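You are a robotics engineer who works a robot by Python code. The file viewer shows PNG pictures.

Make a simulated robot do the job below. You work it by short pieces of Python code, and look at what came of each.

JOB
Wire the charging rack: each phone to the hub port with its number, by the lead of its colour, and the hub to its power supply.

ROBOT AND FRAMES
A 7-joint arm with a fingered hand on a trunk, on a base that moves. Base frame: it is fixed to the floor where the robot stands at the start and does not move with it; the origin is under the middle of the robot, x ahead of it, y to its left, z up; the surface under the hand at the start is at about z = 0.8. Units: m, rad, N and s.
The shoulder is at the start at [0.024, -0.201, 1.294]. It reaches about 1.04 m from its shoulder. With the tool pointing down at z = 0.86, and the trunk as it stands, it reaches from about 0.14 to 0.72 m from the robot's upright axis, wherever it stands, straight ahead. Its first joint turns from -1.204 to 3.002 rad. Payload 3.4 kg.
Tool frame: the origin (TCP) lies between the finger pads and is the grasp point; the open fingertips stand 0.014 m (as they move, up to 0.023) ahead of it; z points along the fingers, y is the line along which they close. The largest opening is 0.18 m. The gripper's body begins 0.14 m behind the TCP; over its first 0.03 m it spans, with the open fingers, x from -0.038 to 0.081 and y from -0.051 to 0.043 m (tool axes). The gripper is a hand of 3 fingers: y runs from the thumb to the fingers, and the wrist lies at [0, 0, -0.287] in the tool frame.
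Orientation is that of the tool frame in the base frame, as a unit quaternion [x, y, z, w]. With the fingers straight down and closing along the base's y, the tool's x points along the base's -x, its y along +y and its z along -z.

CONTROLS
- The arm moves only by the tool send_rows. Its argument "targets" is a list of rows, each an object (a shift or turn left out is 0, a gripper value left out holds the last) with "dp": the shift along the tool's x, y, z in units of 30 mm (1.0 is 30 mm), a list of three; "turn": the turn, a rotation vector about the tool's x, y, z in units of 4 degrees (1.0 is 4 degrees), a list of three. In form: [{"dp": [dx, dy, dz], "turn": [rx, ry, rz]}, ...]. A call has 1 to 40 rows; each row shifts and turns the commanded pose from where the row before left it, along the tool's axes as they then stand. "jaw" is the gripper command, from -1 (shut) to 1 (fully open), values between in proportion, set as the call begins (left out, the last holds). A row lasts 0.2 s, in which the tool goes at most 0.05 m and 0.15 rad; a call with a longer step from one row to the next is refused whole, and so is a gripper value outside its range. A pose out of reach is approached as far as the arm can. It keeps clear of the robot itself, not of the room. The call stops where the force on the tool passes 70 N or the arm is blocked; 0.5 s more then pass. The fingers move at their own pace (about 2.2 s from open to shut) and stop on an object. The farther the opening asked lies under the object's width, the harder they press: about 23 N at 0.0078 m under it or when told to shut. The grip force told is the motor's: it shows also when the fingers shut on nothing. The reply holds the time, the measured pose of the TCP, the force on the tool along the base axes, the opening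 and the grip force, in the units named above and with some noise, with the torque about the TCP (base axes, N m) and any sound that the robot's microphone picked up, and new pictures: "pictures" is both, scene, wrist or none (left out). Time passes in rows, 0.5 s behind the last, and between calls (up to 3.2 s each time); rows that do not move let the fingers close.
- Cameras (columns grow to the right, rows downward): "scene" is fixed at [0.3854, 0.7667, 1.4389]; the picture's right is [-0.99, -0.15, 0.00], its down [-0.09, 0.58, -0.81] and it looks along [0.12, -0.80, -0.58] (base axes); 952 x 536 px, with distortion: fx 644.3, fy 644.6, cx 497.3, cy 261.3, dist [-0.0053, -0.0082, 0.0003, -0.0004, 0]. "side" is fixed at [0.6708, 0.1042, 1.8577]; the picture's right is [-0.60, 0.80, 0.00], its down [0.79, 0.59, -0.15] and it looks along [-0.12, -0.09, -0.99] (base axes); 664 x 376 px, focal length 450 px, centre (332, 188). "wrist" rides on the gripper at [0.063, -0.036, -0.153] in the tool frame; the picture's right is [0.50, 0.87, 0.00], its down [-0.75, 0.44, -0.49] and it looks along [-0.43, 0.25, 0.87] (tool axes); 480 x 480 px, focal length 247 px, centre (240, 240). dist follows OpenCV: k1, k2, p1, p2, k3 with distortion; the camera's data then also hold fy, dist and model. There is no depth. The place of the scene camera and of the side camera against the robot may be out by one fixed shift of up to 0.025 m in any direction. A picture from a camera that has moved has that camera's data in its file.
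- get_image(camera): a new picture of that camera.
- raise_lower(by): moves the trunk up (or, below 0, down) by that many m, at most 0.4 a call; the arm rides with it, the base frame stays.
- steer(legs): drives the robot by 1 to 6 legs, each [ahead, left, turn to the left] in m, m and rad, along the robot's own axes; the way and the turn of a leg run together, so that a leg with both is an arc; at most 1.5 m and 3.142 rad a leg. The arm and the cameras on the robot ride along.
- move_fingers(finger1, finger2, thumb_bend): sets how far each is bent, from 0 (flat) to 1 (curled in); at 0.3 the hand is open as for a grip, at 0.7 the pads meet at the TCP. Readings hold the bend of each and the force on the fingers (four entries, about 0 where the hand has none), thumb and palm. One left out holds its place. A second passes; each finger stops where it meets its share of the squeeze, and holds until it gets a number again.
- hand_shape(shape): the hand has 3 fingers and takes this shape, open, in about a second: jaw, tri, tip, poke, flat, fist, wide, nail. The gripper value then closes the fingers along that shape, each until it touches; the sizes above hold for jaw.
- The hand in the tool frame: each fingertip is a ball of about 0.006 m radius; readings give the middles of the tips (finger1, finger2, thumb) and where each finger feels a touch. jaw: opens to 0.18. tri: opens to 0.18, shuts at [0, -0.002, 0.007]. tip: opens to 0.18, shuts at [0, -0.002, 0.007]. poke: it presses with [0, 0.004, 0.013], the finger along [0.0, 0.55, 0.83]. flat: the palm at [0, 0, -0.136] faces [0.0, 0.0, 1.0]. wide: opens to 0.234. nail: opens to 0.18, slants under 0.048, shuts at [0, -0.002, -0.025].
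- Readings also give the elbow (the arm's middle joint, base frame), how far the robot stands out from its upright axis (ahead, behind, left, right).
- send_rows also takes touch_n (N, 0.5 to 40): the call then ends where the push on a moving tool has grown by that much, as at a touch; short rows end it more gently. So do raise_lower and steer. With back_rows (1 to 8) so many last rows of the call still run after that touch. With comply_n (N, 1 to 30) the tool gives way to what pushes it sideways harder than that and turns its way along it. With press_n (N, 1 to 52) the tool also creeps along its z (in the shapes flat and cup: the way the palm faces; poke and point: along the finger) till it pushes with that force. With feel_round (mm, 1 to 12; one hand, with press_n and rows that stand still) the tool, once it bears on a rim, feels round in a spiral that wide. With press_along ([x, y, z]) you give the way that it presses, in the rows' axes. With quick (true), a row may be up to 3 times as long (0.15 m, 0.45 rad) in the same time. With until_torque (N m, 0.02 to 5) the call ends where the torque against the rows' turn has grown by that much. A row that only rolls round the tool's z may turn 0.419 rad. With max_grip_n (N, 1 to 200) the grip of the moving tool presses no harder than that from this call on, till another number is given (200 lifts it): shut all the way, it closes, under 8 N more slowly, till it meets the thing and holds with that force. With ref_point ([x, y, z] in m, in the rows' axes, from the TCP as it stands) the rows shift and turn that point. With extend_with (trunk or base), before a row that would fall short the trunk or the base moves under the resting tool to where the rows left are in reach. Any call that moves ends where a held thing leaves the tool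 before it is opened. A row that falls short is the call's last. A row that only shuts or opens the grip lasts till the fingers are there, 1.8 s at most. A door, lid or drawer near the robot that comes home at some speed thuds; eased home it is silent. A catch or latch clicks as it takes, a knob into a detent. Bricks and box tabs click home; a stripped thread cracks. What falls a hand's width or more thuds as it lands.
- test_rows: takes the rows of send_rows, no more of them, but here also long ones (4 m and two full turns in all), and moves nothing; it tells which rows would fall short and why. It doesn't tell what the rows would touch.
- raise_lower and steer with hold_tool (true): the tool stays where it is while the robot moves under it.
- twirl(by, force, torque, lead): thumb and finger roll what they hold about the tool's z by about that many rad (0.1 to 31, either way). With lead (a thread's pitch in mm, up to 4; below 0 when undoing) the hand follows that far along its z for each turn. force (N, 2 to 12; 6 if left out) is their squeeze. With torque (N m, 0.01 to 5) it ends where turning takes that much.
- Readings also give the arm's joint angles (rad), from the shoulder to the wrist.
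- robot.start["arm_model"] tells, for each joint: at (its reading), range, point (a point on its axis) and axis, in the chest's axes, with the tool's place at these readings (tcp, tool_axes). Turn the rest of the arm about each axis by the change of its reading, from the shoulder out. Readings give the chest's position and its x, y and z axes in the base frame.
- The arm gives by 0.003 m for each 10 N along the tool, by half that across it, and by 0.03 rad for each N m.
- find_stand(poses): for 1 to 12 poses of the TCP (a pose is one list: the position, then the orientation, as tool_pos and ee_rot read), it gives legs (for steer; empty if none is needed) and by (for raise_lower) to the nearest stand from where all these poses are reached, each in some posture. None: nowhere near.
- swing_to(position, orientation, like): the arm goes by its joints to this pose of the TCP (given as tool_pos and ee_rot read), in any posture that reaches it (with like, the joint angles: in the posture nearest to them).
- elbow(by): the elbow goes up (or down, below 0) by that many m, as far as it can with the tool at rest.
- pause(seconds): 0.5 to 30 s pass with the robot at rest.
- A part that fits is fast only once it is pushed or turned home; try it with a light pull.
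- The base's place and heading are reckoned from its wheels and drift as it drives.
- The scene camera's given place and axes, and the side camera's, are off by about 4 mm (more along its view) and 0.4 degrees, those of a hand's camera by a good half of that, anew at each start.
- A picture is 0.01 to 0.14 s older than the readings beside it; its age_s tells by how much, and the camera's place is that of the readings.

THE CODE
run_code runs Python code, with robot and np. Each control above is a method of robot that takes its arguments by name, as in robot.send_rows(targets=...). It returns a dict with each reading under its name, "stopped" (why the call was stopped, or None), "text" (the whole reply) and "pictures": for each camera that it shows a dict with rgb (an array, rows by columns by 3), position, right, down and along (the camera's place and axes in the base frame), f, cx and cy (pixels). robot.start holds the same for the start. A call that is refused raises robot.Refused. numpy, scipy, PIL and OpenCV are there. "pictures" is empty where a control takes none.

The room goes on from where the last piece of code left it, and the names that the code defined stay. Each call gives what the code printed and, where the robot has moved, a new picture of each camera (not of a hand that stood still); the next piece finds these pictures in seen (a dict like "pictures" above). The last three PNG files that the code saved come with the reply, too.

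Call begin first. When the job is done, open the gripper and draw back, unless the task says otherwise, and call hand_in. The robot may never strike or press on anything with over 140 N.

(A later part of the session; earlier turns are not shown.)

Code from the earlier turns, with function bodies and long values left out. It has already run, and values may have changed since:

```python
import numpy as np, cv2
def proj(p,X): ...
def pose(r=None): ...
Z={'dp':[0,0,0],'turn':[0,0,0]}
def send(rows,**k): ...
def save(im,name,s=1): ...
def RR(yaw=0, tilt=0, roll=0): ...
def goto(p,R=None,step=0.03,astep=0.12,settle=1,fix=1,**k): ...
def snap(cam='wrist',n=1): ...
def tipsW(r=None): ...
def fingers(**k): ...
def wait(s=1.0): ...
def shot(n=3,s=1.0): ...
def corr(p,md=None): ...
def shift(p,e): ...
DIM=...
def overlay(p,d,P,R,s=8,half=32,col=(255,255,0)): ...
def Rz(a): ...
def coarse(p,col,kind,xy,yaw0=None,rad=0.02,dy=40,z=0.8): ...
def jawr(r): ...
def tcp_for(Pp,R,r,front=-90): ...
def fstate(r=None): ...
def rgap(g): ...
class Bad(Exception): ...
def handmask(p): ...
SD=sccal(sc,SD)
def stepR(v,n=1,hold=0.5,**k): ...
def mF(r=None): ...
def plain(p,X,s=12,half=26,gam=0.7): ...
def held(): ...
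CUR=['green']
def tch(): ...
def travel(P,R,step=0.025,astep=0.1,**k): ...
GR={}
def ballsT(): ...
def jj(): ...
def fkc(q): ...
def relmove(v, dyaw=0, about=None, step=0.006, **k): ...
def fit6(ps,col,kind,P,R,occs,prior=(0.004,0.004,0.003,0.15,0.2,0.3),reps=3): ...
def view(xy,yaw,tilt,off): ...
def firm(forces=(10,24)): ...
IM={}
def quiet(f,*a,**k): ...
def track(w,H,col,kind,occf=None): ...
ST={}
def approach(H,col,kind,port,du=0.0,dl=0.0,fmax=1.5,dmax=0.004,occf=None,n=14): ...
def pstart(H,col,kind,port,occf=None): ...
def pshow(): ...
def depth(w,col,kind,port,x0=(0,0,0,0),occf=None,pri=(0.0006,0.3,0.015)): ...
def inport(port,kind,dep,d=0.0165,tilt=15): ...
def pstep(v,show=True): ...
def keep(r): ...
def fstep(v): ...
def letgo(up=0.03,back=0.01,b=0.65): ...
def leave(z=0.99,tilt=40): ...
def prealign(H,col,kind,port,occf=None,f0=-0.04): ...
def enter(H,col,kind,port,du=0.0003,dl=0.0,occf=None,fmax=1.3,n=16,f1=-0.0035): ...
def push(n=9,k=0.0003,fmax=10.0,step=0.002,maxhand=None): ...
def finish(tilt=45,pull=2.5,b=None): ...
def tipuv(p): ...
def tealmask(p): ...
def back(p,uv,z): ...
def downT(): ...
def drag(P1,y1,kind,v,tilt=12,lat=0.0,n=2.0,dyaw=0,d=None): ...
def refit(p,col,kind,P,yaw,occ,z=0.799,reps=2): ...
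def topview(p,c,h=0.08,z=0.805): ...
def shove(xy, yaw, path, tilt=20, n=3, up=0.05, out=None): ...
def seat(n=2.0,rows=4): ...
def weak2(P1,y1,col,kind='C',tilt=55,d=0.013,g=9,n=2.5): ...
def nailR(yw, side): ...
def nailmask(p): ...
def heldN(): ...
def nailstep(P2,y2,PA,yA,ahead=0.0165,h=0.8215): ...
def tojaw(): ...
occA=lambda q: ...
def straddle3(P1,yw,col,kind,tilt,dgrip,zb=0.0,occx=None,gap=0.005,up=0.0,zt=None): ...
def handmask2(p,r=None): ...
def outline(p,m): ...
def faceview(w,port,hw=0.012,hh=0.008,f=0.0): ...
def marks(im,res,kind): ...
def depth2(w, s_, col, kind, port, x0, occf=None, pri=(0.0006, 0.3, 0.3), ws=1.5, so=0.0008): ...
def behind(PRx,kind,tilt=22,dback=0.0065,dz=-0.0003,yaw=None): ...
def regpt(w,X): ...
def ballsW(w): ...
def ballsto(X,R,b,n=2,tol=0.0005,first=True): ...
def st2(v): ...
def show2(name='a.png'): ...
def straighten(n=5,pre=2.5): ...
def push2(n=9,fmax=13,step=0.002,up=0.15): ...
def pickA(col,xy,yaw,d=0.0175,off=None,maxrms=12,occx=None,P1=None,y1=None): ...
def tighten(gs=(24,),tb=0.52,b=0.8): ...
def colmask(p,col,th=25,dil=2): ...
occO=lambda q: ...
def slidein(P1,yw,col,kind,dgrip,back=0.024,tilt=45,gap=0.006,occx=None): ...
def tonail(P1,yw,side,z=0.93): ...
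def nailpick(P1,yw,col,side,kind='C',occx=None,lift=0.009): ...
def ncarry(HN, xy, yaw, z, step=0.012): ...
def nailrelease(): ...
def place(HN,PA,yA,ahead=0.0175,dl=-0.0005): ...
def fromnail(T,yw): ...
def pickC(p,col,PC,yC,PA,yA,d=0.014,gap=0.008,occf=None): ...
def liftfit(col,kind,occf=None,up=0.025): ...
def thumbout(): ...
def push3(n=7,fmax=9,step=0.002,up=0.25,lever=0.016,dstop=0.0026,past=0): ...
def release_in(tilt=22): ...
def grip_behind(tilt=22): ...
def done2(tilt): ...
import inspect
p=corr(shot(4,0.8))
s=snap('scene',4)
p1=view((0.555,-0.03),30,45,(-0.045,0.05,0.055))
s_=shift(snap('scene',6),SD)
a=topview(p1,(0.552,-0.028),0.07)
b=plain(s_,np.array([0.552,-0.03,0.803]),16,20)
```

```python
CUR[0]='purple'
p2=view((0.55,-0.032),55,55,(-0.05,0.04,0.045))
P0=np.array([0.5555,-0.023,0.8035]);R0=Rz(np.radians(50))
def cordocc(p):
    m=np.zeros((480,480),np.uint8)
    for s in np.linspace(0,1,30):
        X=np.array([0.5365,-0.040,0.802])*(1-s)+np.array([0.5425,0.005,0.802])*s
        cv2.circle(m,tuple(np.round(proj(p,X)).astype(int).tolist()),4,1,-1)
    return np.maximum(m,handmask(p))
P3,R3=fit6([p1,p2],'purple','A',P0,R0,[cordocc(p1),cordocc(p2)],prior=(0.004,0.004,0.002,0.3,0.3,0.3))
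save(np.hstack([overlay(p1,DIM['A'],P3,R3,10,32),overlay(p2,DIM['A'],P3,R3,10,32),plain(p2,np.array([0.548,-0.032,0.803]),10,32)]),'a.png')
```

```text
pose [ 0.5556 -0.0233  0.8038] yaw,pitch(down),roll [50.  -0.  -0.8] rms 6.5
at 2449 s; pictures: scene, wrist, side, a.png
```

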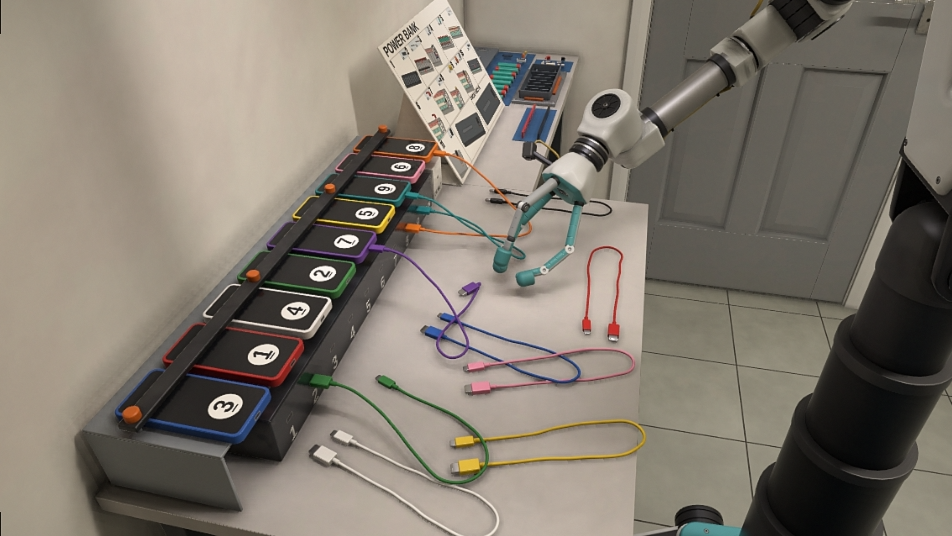

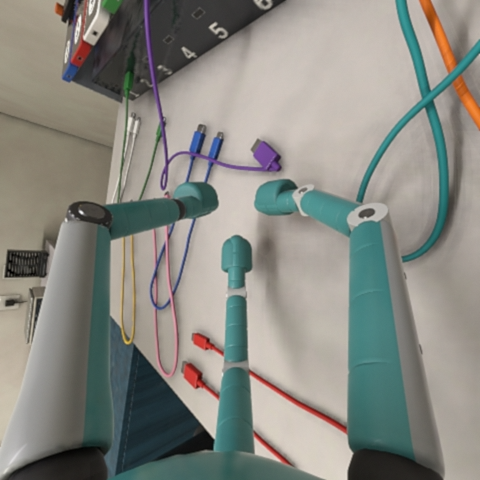

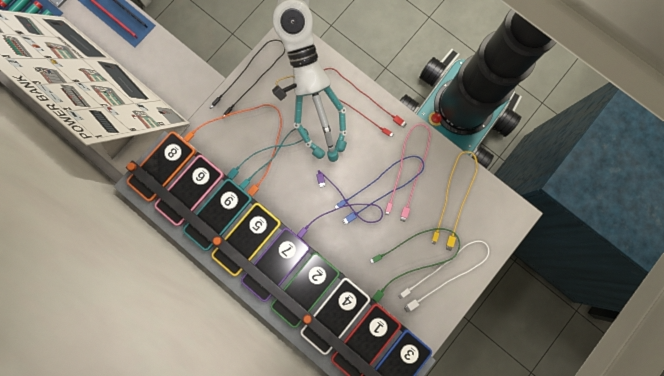

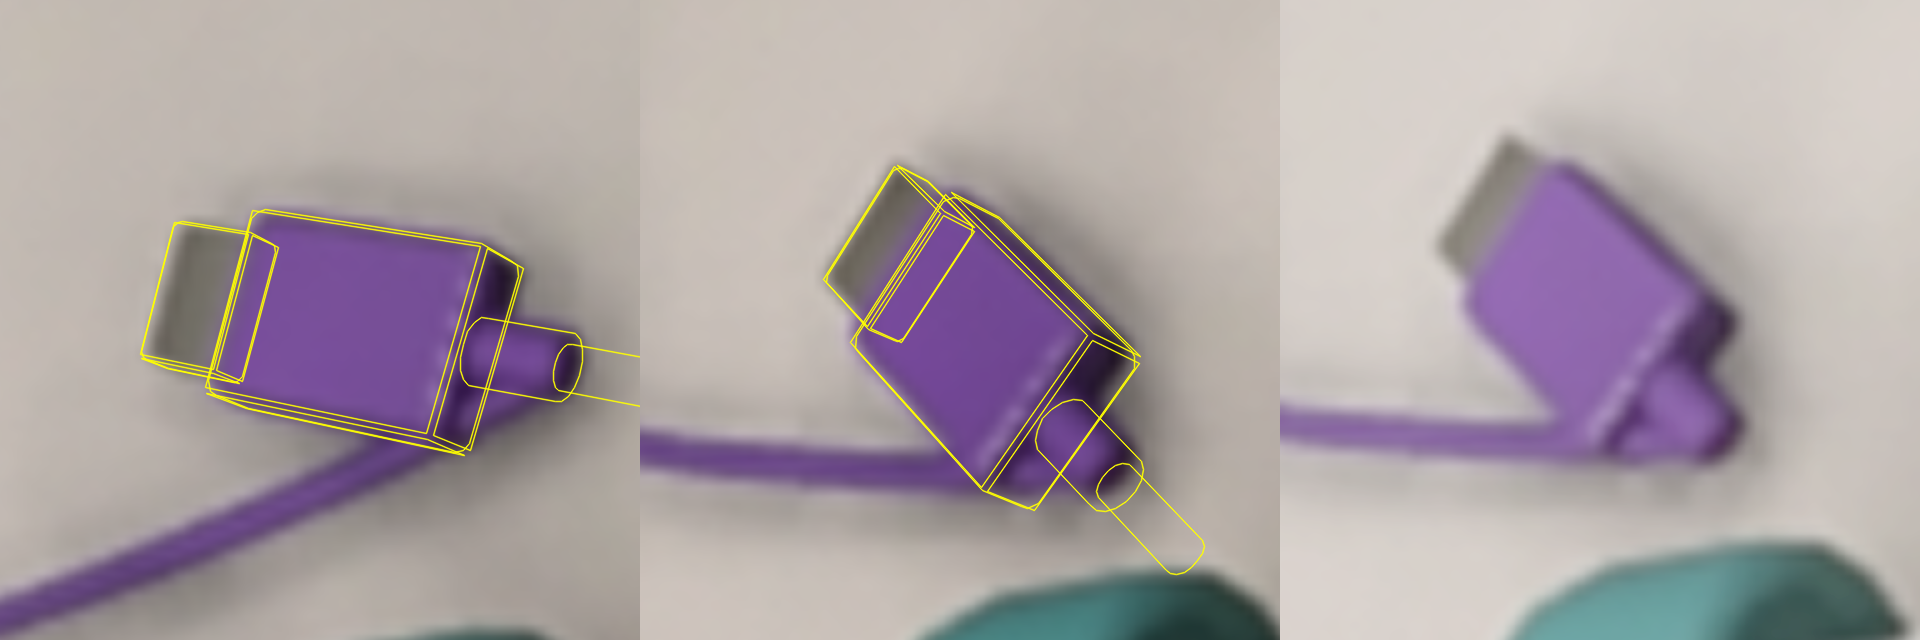

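```python
PA=P3.copy();PA[2]=0.8025;yA=np.radians(50)
try:
    straddle3(PA,yA,'purple','A',45,0.003,occx=cordocc,gap=0.004)
except Bad as e: print('BAD',e)
q=corr(shot(2,0.5));fstate()
save(np.hstack([IM['re'],overlay(q,DIM['A'],PA,Rz(yA),8,40),plain(shift(snap('scene',4),SD),PA,16,20)]),'a.png')
```

```text
refit purple A [ 0.5569 -0.0223] 50.3 rms 7.6
recheck [ 0.2 -1.8  0. ] 0.3
down True [0.809  0.809  0.8268]
tips [[16.0, 7.5, 7.6], [-14.1, 7.5, 7.6], [0.5, -17.2, 7.2]] f 0.0 0.0 0.0 g 0.0 w 0.022 F [0.28, -0.15, 0.98] z 0.8199
at 2458 s; pictures: scene, wrist, side, a.png
```

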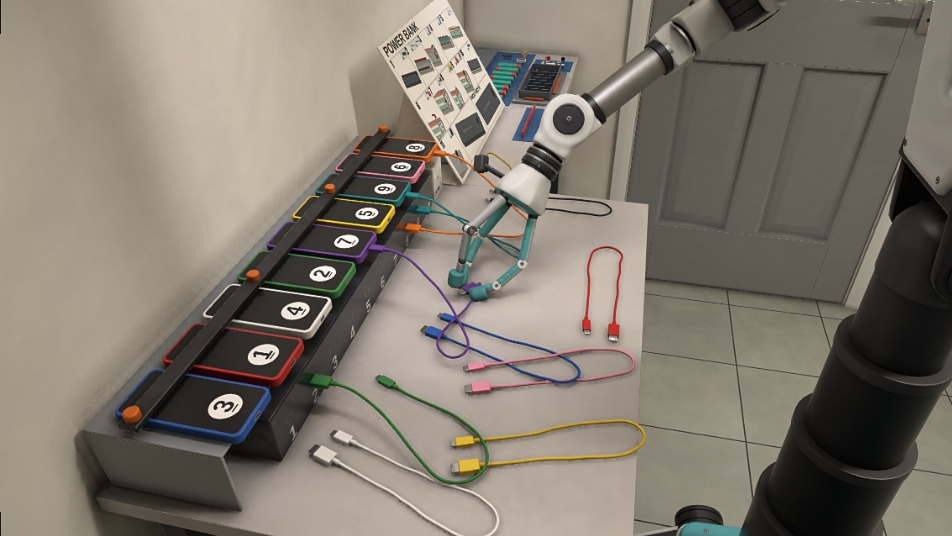

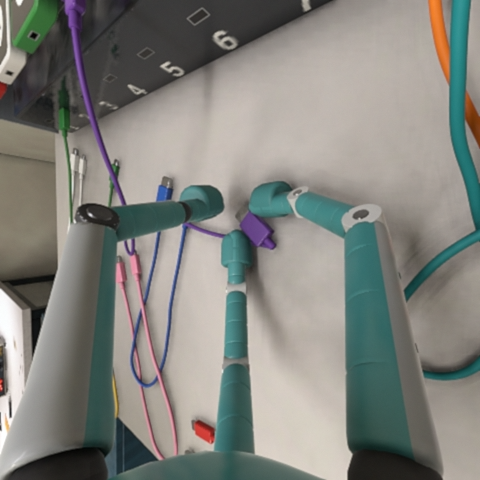

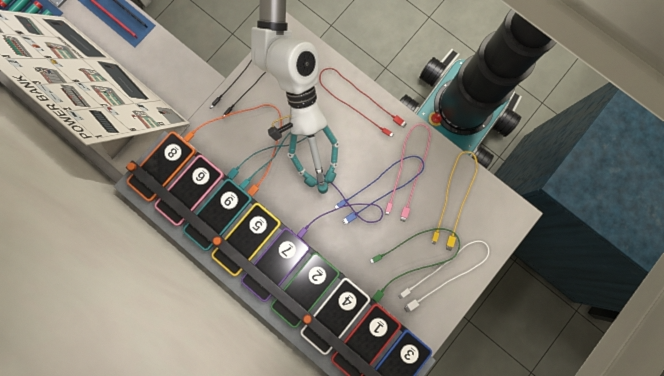

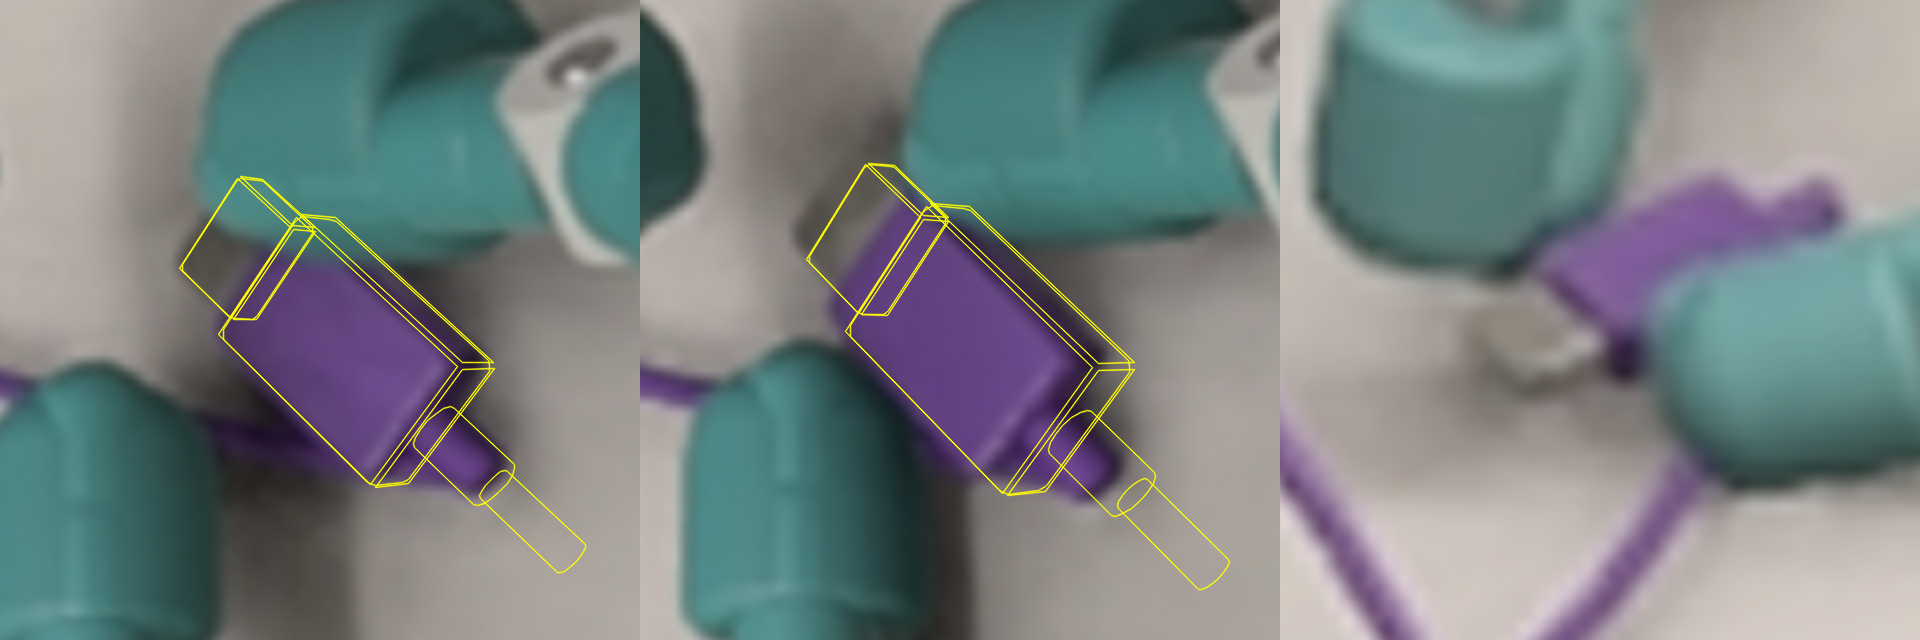

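```python
stepR([0,0,0.0008],hold=0);send([Z],max_grip_n=10);fingers(thumb_bend=0.55);ST['F0']=mF(wait(0.8));seat(2.0,3)
fingers(finger1=0.8,finger2=0.8);fingers(thumb_bend=0.53);fstate();tch()
q=corr(shot(2,0.5))
save(np.hstack([plain(q,PA-Rz(yA).apply([0.012,0,0]),8,40),plain(shift(snap('scene',4),SD),PA,16,20)]),'a.png')
```

```text
seat F [-0.1  0.1  0.7] tip z [0.8105 0.8104] [0.0, 0.0]
tips [[9.2, 3.6, 5.0], [-10.3, 4.0, 4.4], [0.1, -43.6, 7.1]] f 4.2 4.7 0.0 g 4.5 w 0.0338 F [-0.19, 0.04, 0.08] z 0.8206
   touch [[nan, nan, nan], [nan, nan, nan]] below centre [nan nan] tip z [0.8155 0.8165]
at 2466 s; pictures: scene, wrist, side, a.png
```

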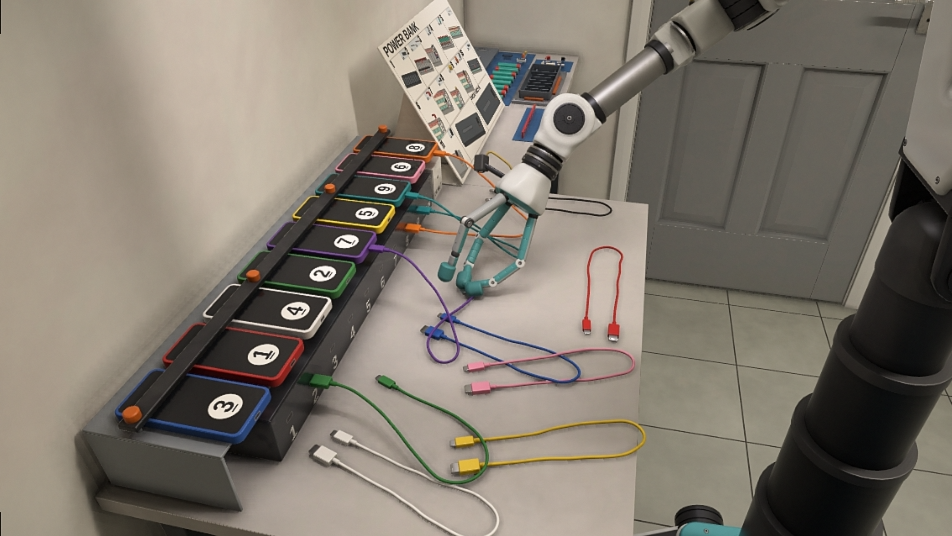

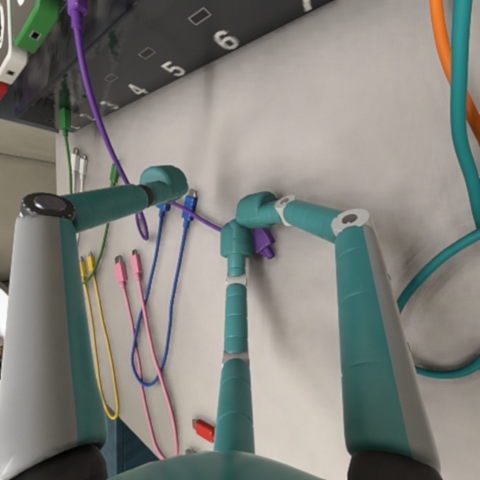

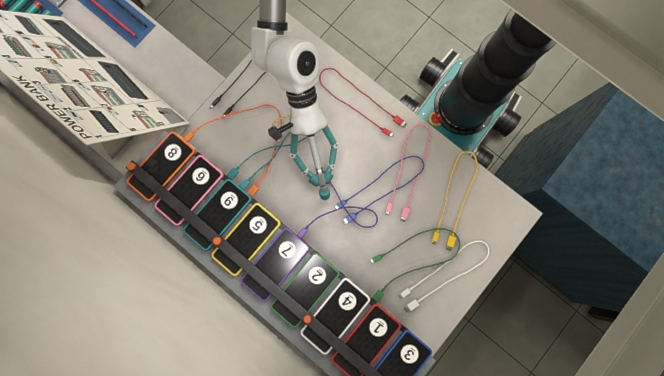

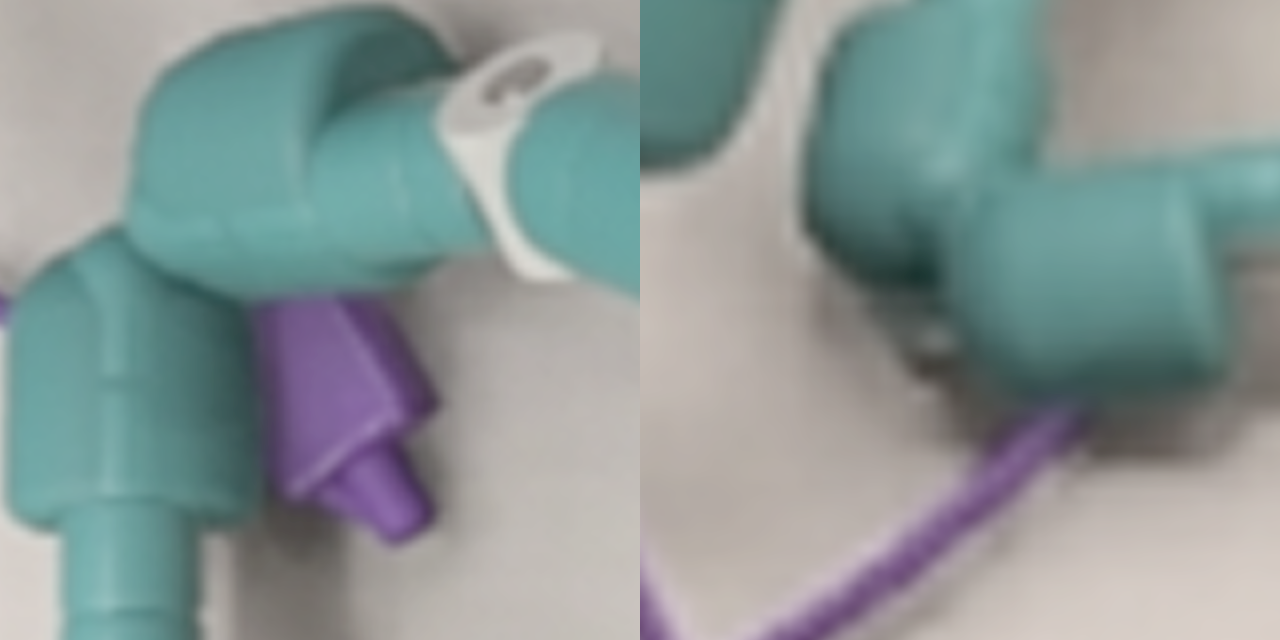

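```python
P,R=pose();goto(P+[0,0,0.015],R,fix=0,step=0.005);P,R=pose();goto(P+[0,0,0.03],R,fix=0,step=0.01,jaw=jawr(0.021),max_grip_n=20)
p1=view((0.55,-0.032),25,45,(-0.045,0.05,0.055))
Pc,yc=coarse(p1,'purple','A',(0.55,-0.032),25,rad=0.015,dy=30);print(Pc,np.degrees(yc))
s_=shift(snap('scene',6),SD)
save(np.hstack([topview(p1,(0.552,-0.028),0.07),plain(s_,np.array([0.552,-0.03,0.803]),16,20),overlay(p1,DIM['A'],Pc,Rz(yc),10,32)]),'a.png')
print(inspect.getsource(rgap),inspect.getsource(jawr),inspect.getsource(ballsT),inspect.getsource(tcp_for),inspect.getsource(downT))
```

```text
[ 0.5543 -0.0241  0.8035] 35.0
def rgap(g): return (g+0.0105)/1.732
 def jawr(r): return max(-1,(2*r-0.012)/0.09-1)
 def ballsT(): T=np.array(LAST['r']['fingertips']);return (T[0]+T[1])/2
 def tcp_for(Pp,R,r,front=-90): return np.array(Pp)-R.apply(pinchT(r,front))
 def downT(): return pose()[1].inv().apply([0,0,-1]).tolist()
at 2471 s; pictures: scene, wrist, side, a.png
```

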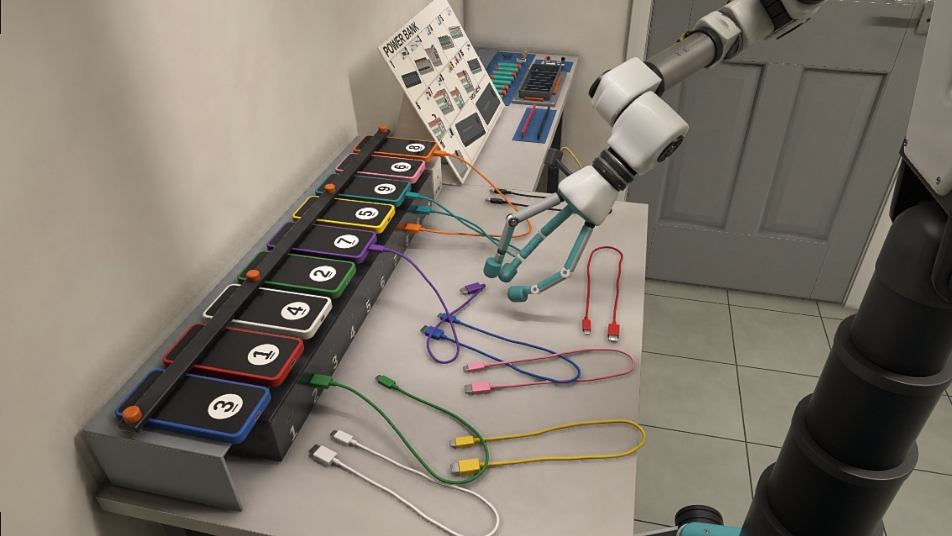

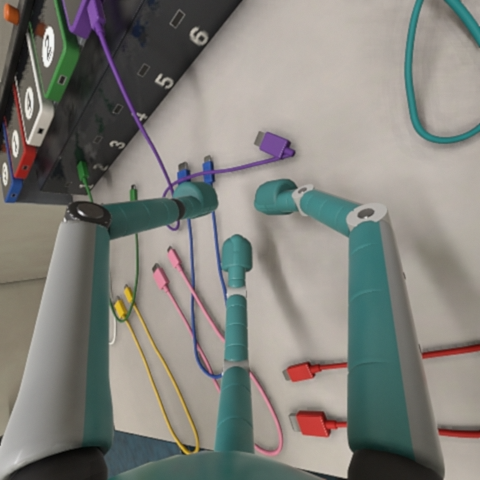

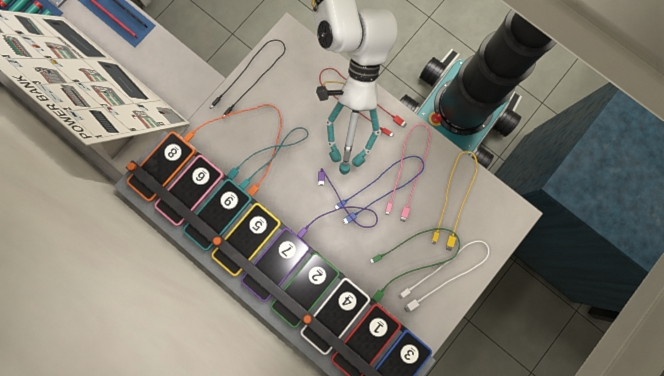

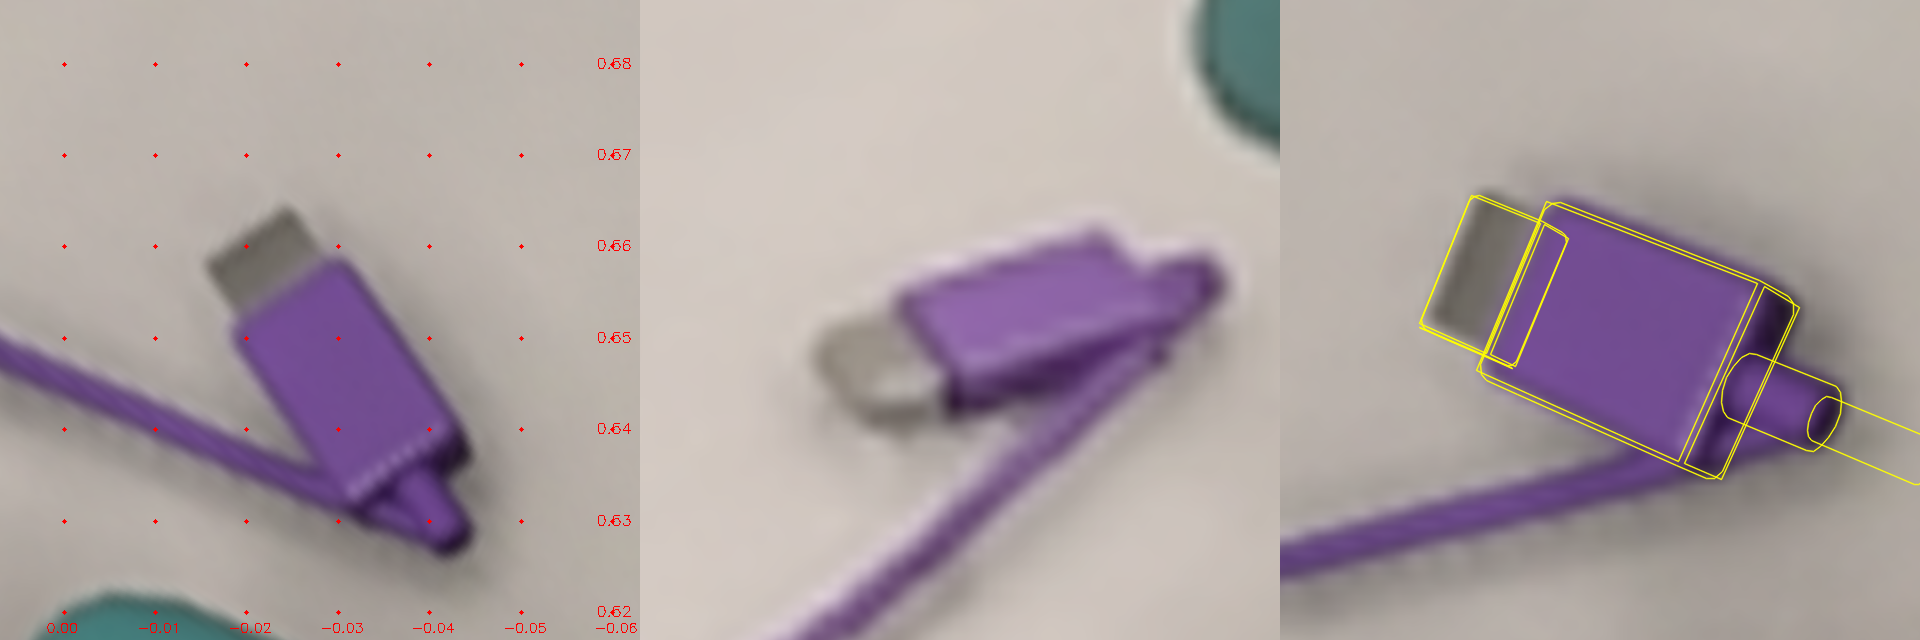

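```python
def cordocc(p):
    m=np.zeros((480,480),np.uint8);A0=PA+Rz(yA).apply([-0.031,0,0]);u=Rz(yA+np.radians(31)).apply([1,0,0])
    for s in np.linspace(0.004,0.05,30):
        cv2.circle(m,tuple(np.round(proj(p,A0+u*s)).astype(int).tolist()),4,1,-1)
    return np.maximum(m,handmask(p))
PA,yA=Pc,yc
PA,yA=refit(p1,'purple','A',PA,yA,cordocc(p1),reps=3)
try:
    straddle3(PA,yA,'purple','A',45,0.0215,occx=cordocc,gap=0.009)
    q=corr(shot(2,0.5));fstate();ims=[overlay(q,DIM['A'],PA,Rz(yA),8,40)]
    stepR([0,0,0.0015],hold=0);send([Z],max_grip_n=10);fingers(thumb_bend=0.55);ST['F0']=mF(wait(0.8));seat(2.0,3)
    fingers(finger1=0.8,finger2=0.8);fingers(thumb_bend=0.53);fstate();tch()
except Bad as e: print('BAD',e)
q=corr(shot(2,0.5))
save(np.hstack(ims+[overlay(q,DIM['A'],PA,Rz(yA),8,40),plain(shift(snap('scene',4),SD),PA,16,20)]),'a.png')
```

```text
refit purple A [ 0.5545 -0.0245] 34.3 rms 5.4
refit purple A [ 0.555  -0.0248] 33.3 rms 6.2
recheck [ 2.5 -0.6  0. ] -0.9
down True [0.8081 0.8079 0.8301]
tips [[16.5, 9.4, 7.2], [-17.4, 10.7, 6.1], [0.3, -21.2, 6.5]] f 0.1 0.2 0.0 g 0.0 w 0.0287 F [0.02, -0.1, 0.29] z 0.8199
seat F [-0.9  0.   2.2] tip z [0.8075 0.8065] [1.0, 1.2]
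tips [[13.0, 5.9, 6.4], [-12.5, 5.7, 5.9], [0.4, -43.8, 7.2]] f 2.4 2.2 0.0 g 2.3 w 0.0375 F [-0.06, -0.14, 0.01] z 0.8184
   touch [[7.9, 6.0, 5.6], [-8.0, 5.9, 5.8]] below centre [-0.4  0. ] tip z [0.8097 0.8102]
at 2486 s; pictures: scene, wrist, side, a.png
```

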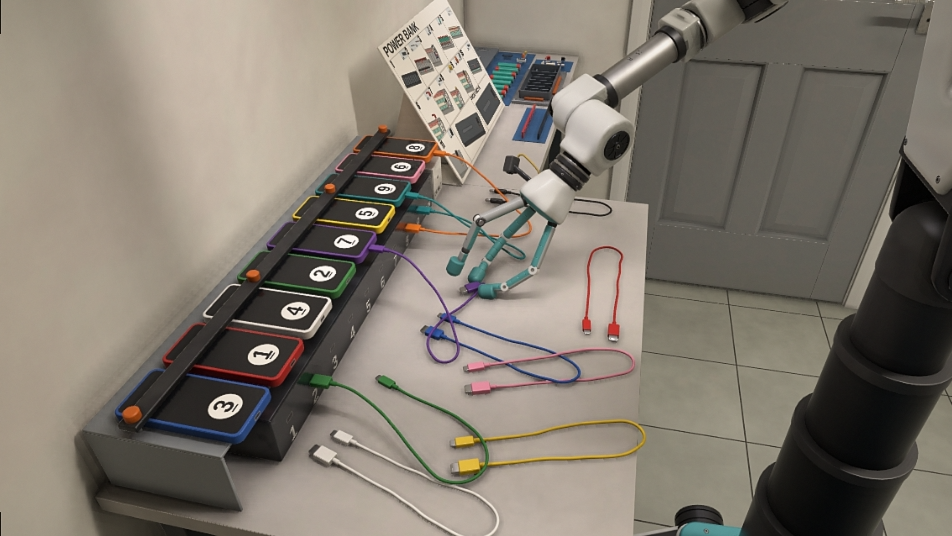

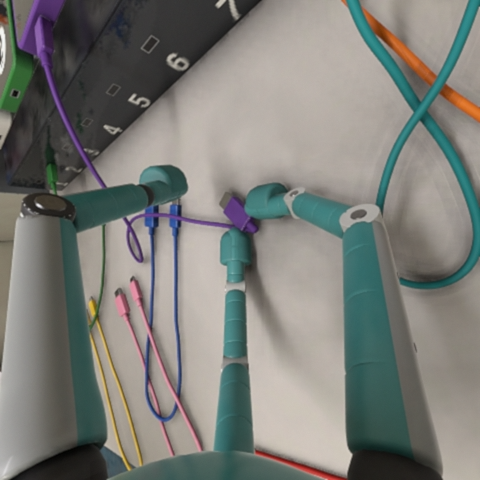

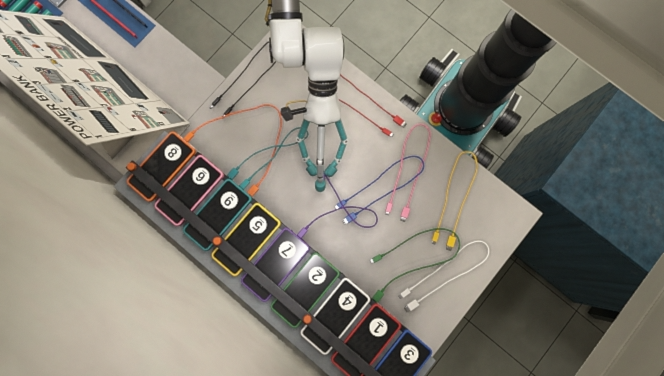

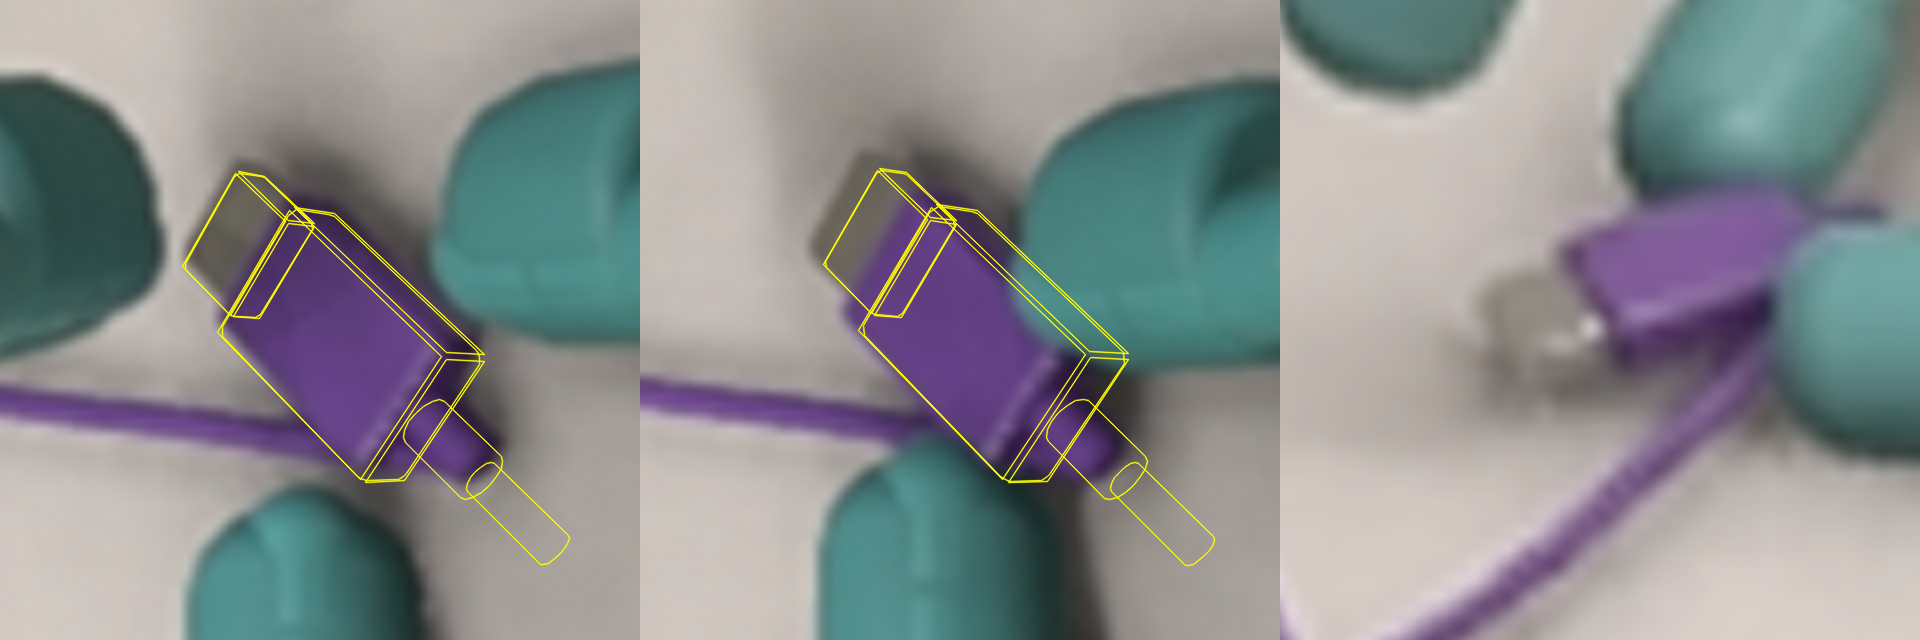

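```python
GR.update(col='purple',kind='A',tilt=45,d=0.0195,strong=True)
try:
    tighten();tch();relmove(np.array([0,0,0.025]),step=0.005);held();fstate()
except Bad as e: print('BAD',e)
q=corr(shot(2,0.5));c=tipsW()[:2].mean(0)
save(np.hstack([plain(q,c,8,40),plain(shift(snap('scene',4),SD),c,8,40)]),'a.png')
```

```text
tips [[11.4, 1.9, 4.5], [-11.8, 2.1, 5.3], [0.0, -50.7, 6.8]] f 8.4 8.3 0.0 g 8.3 w 0.0399 F [0.27, -0.02, -0.31] z 0.8184
   touch [[8.5, 2.2, 5.2], [-8.1, 2.0, 5.1]] below centre [ 0.8 -0.2] tip z [0.8139 0.8132]
tips [[11.4, 1.9, 4.5], [-11.8, 2.1, 5.3], [0.0, -50.7, 6.8]] f 8.4 8.4 0.0 g 8.0 w 0.0399 F [0.4, 0.1, 0.6] z 0.8437
at 2492 s; pictures: scene, wrist, side, a.png
```

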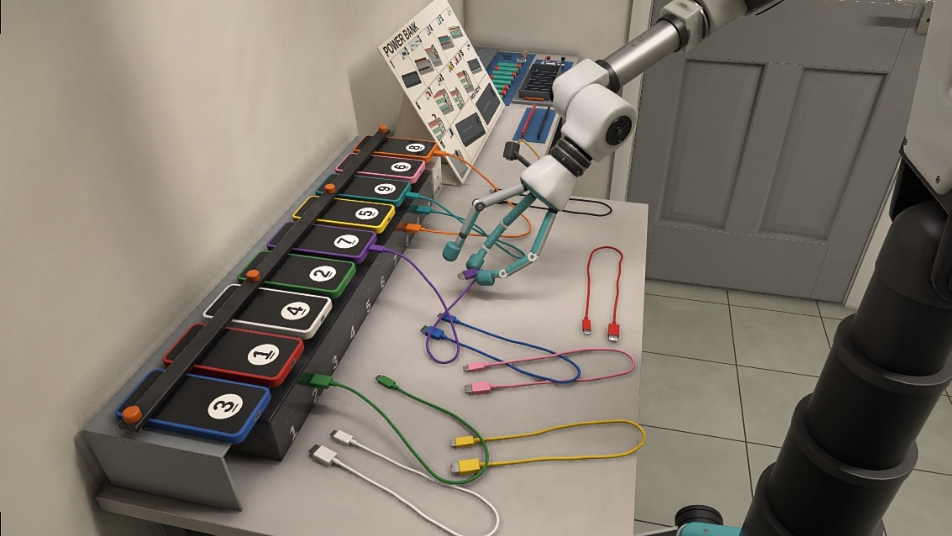

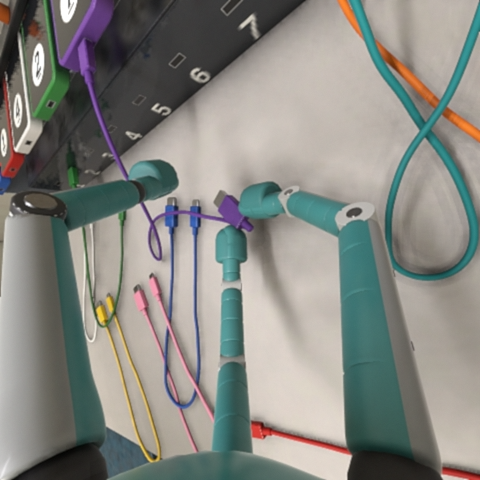

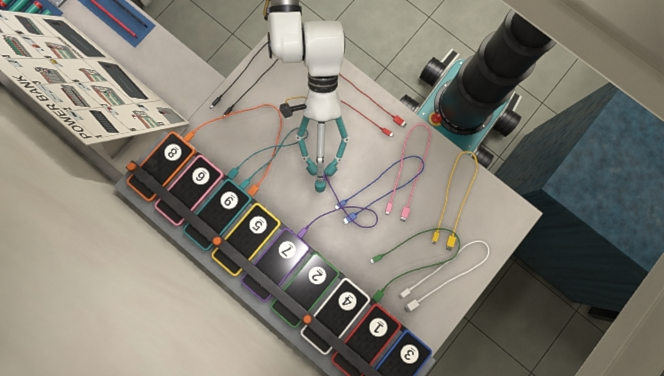

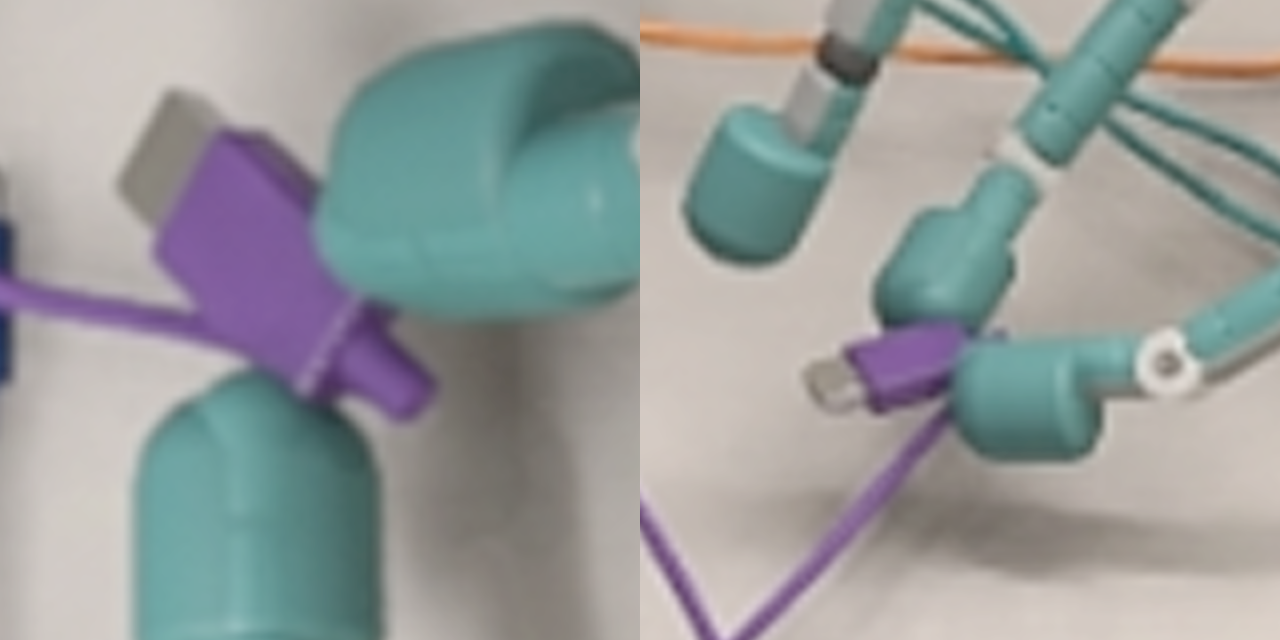

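```python
def lookh():
    q=corr(shot(2,0.5));c=tipsW()[:2].mean(0);fstate()
    return np.vstack([cv2.resize(plain(q,c,8,40),(480,480)),cv2.resize(plain(shift(snap('scene',4),SD),c,8,40),(480,480))])
ims=[]
try:
    relmove(np.array([0,0,0.04]),step=0.008);held();ims.append(lookh())
    relmove(np.array([0,0,0.0]),np.radians(22),tipsW()[:2].mean(0),step=0.008);held();ims.append(lookh())
except Bad as e: print('BAD',e)
save(np.hstack(ims),'a.png');jj()
```

```text
tips [[11.4, 1.9, 4.5], [-11.8, 2.1, 5.3], [0.0, -50.7, 6.8]] f 8.4 8.4 0.0 g 8.5 w 0.0399 F [-0.04, -0.24, 0.22] z 0.8836
tips [[11.4, 1.9, 4.5], [-11.8, 2.1, 5.3], [0.0, -50.7, 6.8]] f 8.4 8.3 0.0 g 8.3 w 0.0399 F [-0.23, 0.21, 0.06] z 0.884
q [0.58, 1.17, -1.18, 1.67, -1.27, 0.46, -1.02] elbow [0.15, -0.39, 1.23]
at 2497 s; pictures: scene, wrist, side, a.png
```

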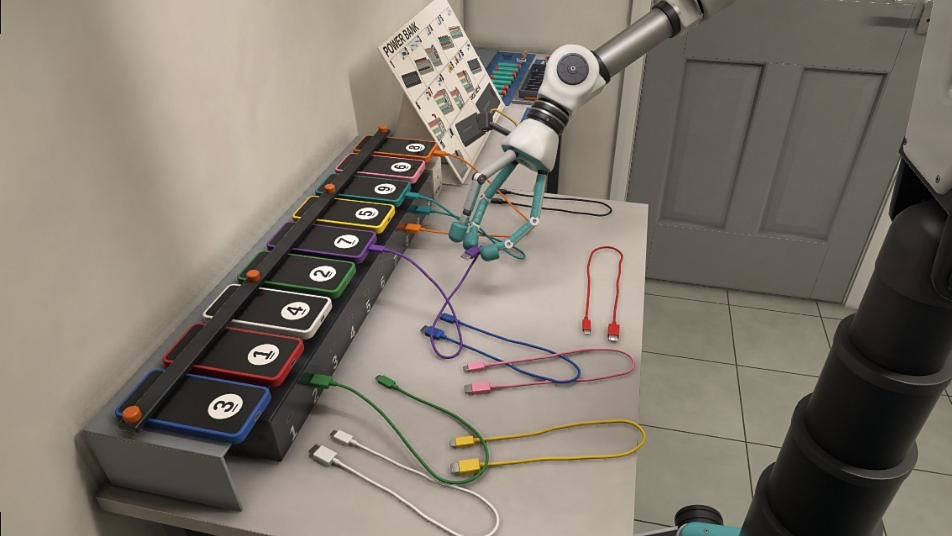

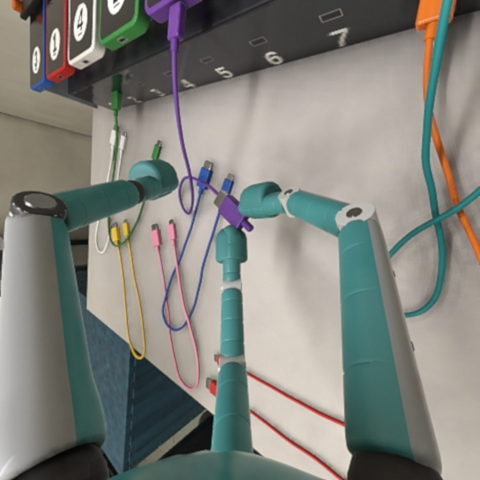

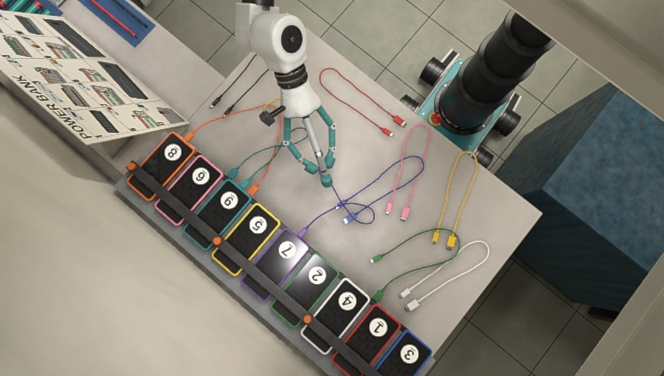

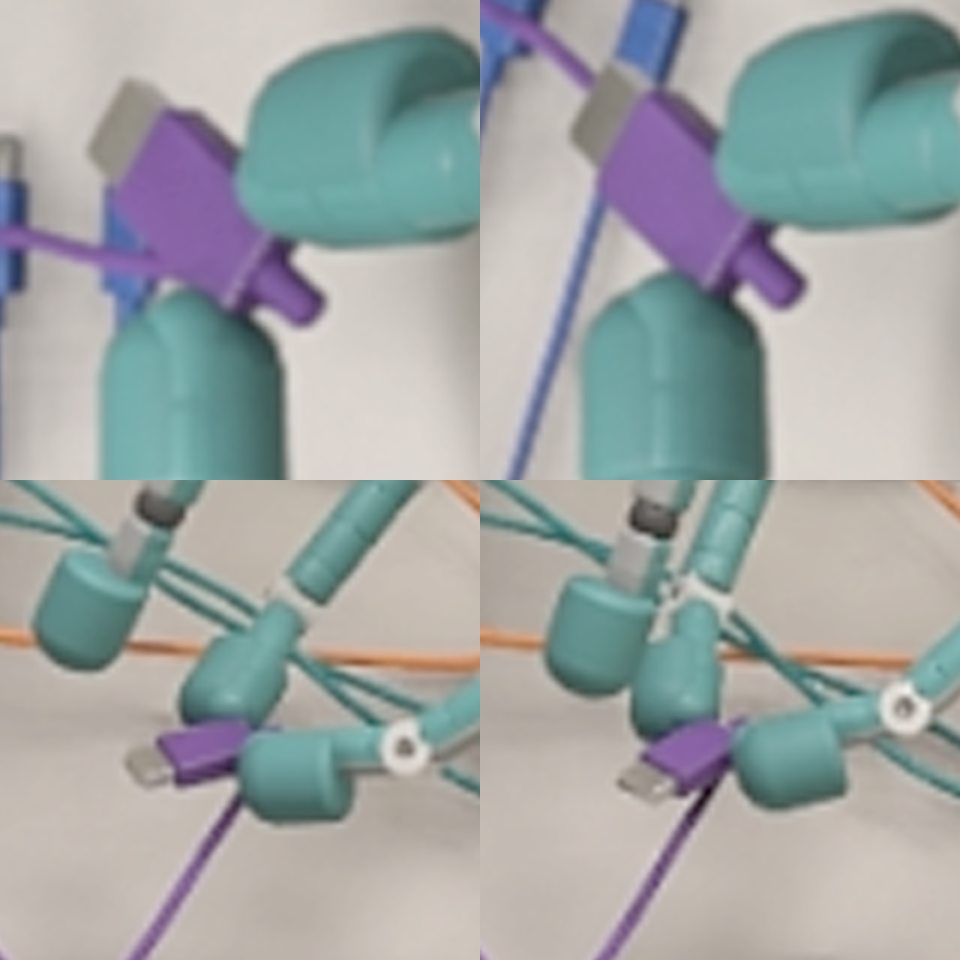

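```python
ims=[]
try:
    relmove(np.array([0,0,0.0]),np.radians(-30),tipsW()[:2].mean(0),step=0.008);held();ims.append(lookh())
    relmove(np.array([0,0,0.0]),np.radians(-30),tipsW()[:2].mean(0),step=0.008);held();ims.append(lookh())
    relmove(np.array([0,-0.02,0.0]),np.radians(-25),tipsW()[:2].mean(0),step=0.008);held();ims.append(lookh())
except Bad as e: print('BAD',e)
save(np.hstack(ims),'a.png');jj()
```

```text
tips [[11.4, 1.9, 4.5], [-11.8, 2.1, 5.3], [0.0, -50.7, 6.8]] f 8.2 8.2 0.1 g 8.6 w 0.0399 F [-0.48, -0.25, -0.05] z 0.8839
tips [[11.4, 1.9, 4.5], [-11.8, 3.3, 4.8], [0.0, -50.7, 6.8]] f 7.7 7.7 0.1 g 8.0 w 0.0399 F [-0.05, 0.01, -0.23] z 0.882
tips [[11.4, 1.9, 4.5], [-11.8, 3.3, 4.8], [0.0, -50.7, 6.8]] f 7.6 7.7 0.1 g 7.4 w 0.0399 F [-0.34, -0.18, 0.24] z 0.8842
q [-0.15, 0.54, -0.12, 2.13, -2.86, 1.11, 0.41] elbow [0.03, -0.24, 1.04]
at 2506 s; pictures: scene, wrist, side, a.png
```

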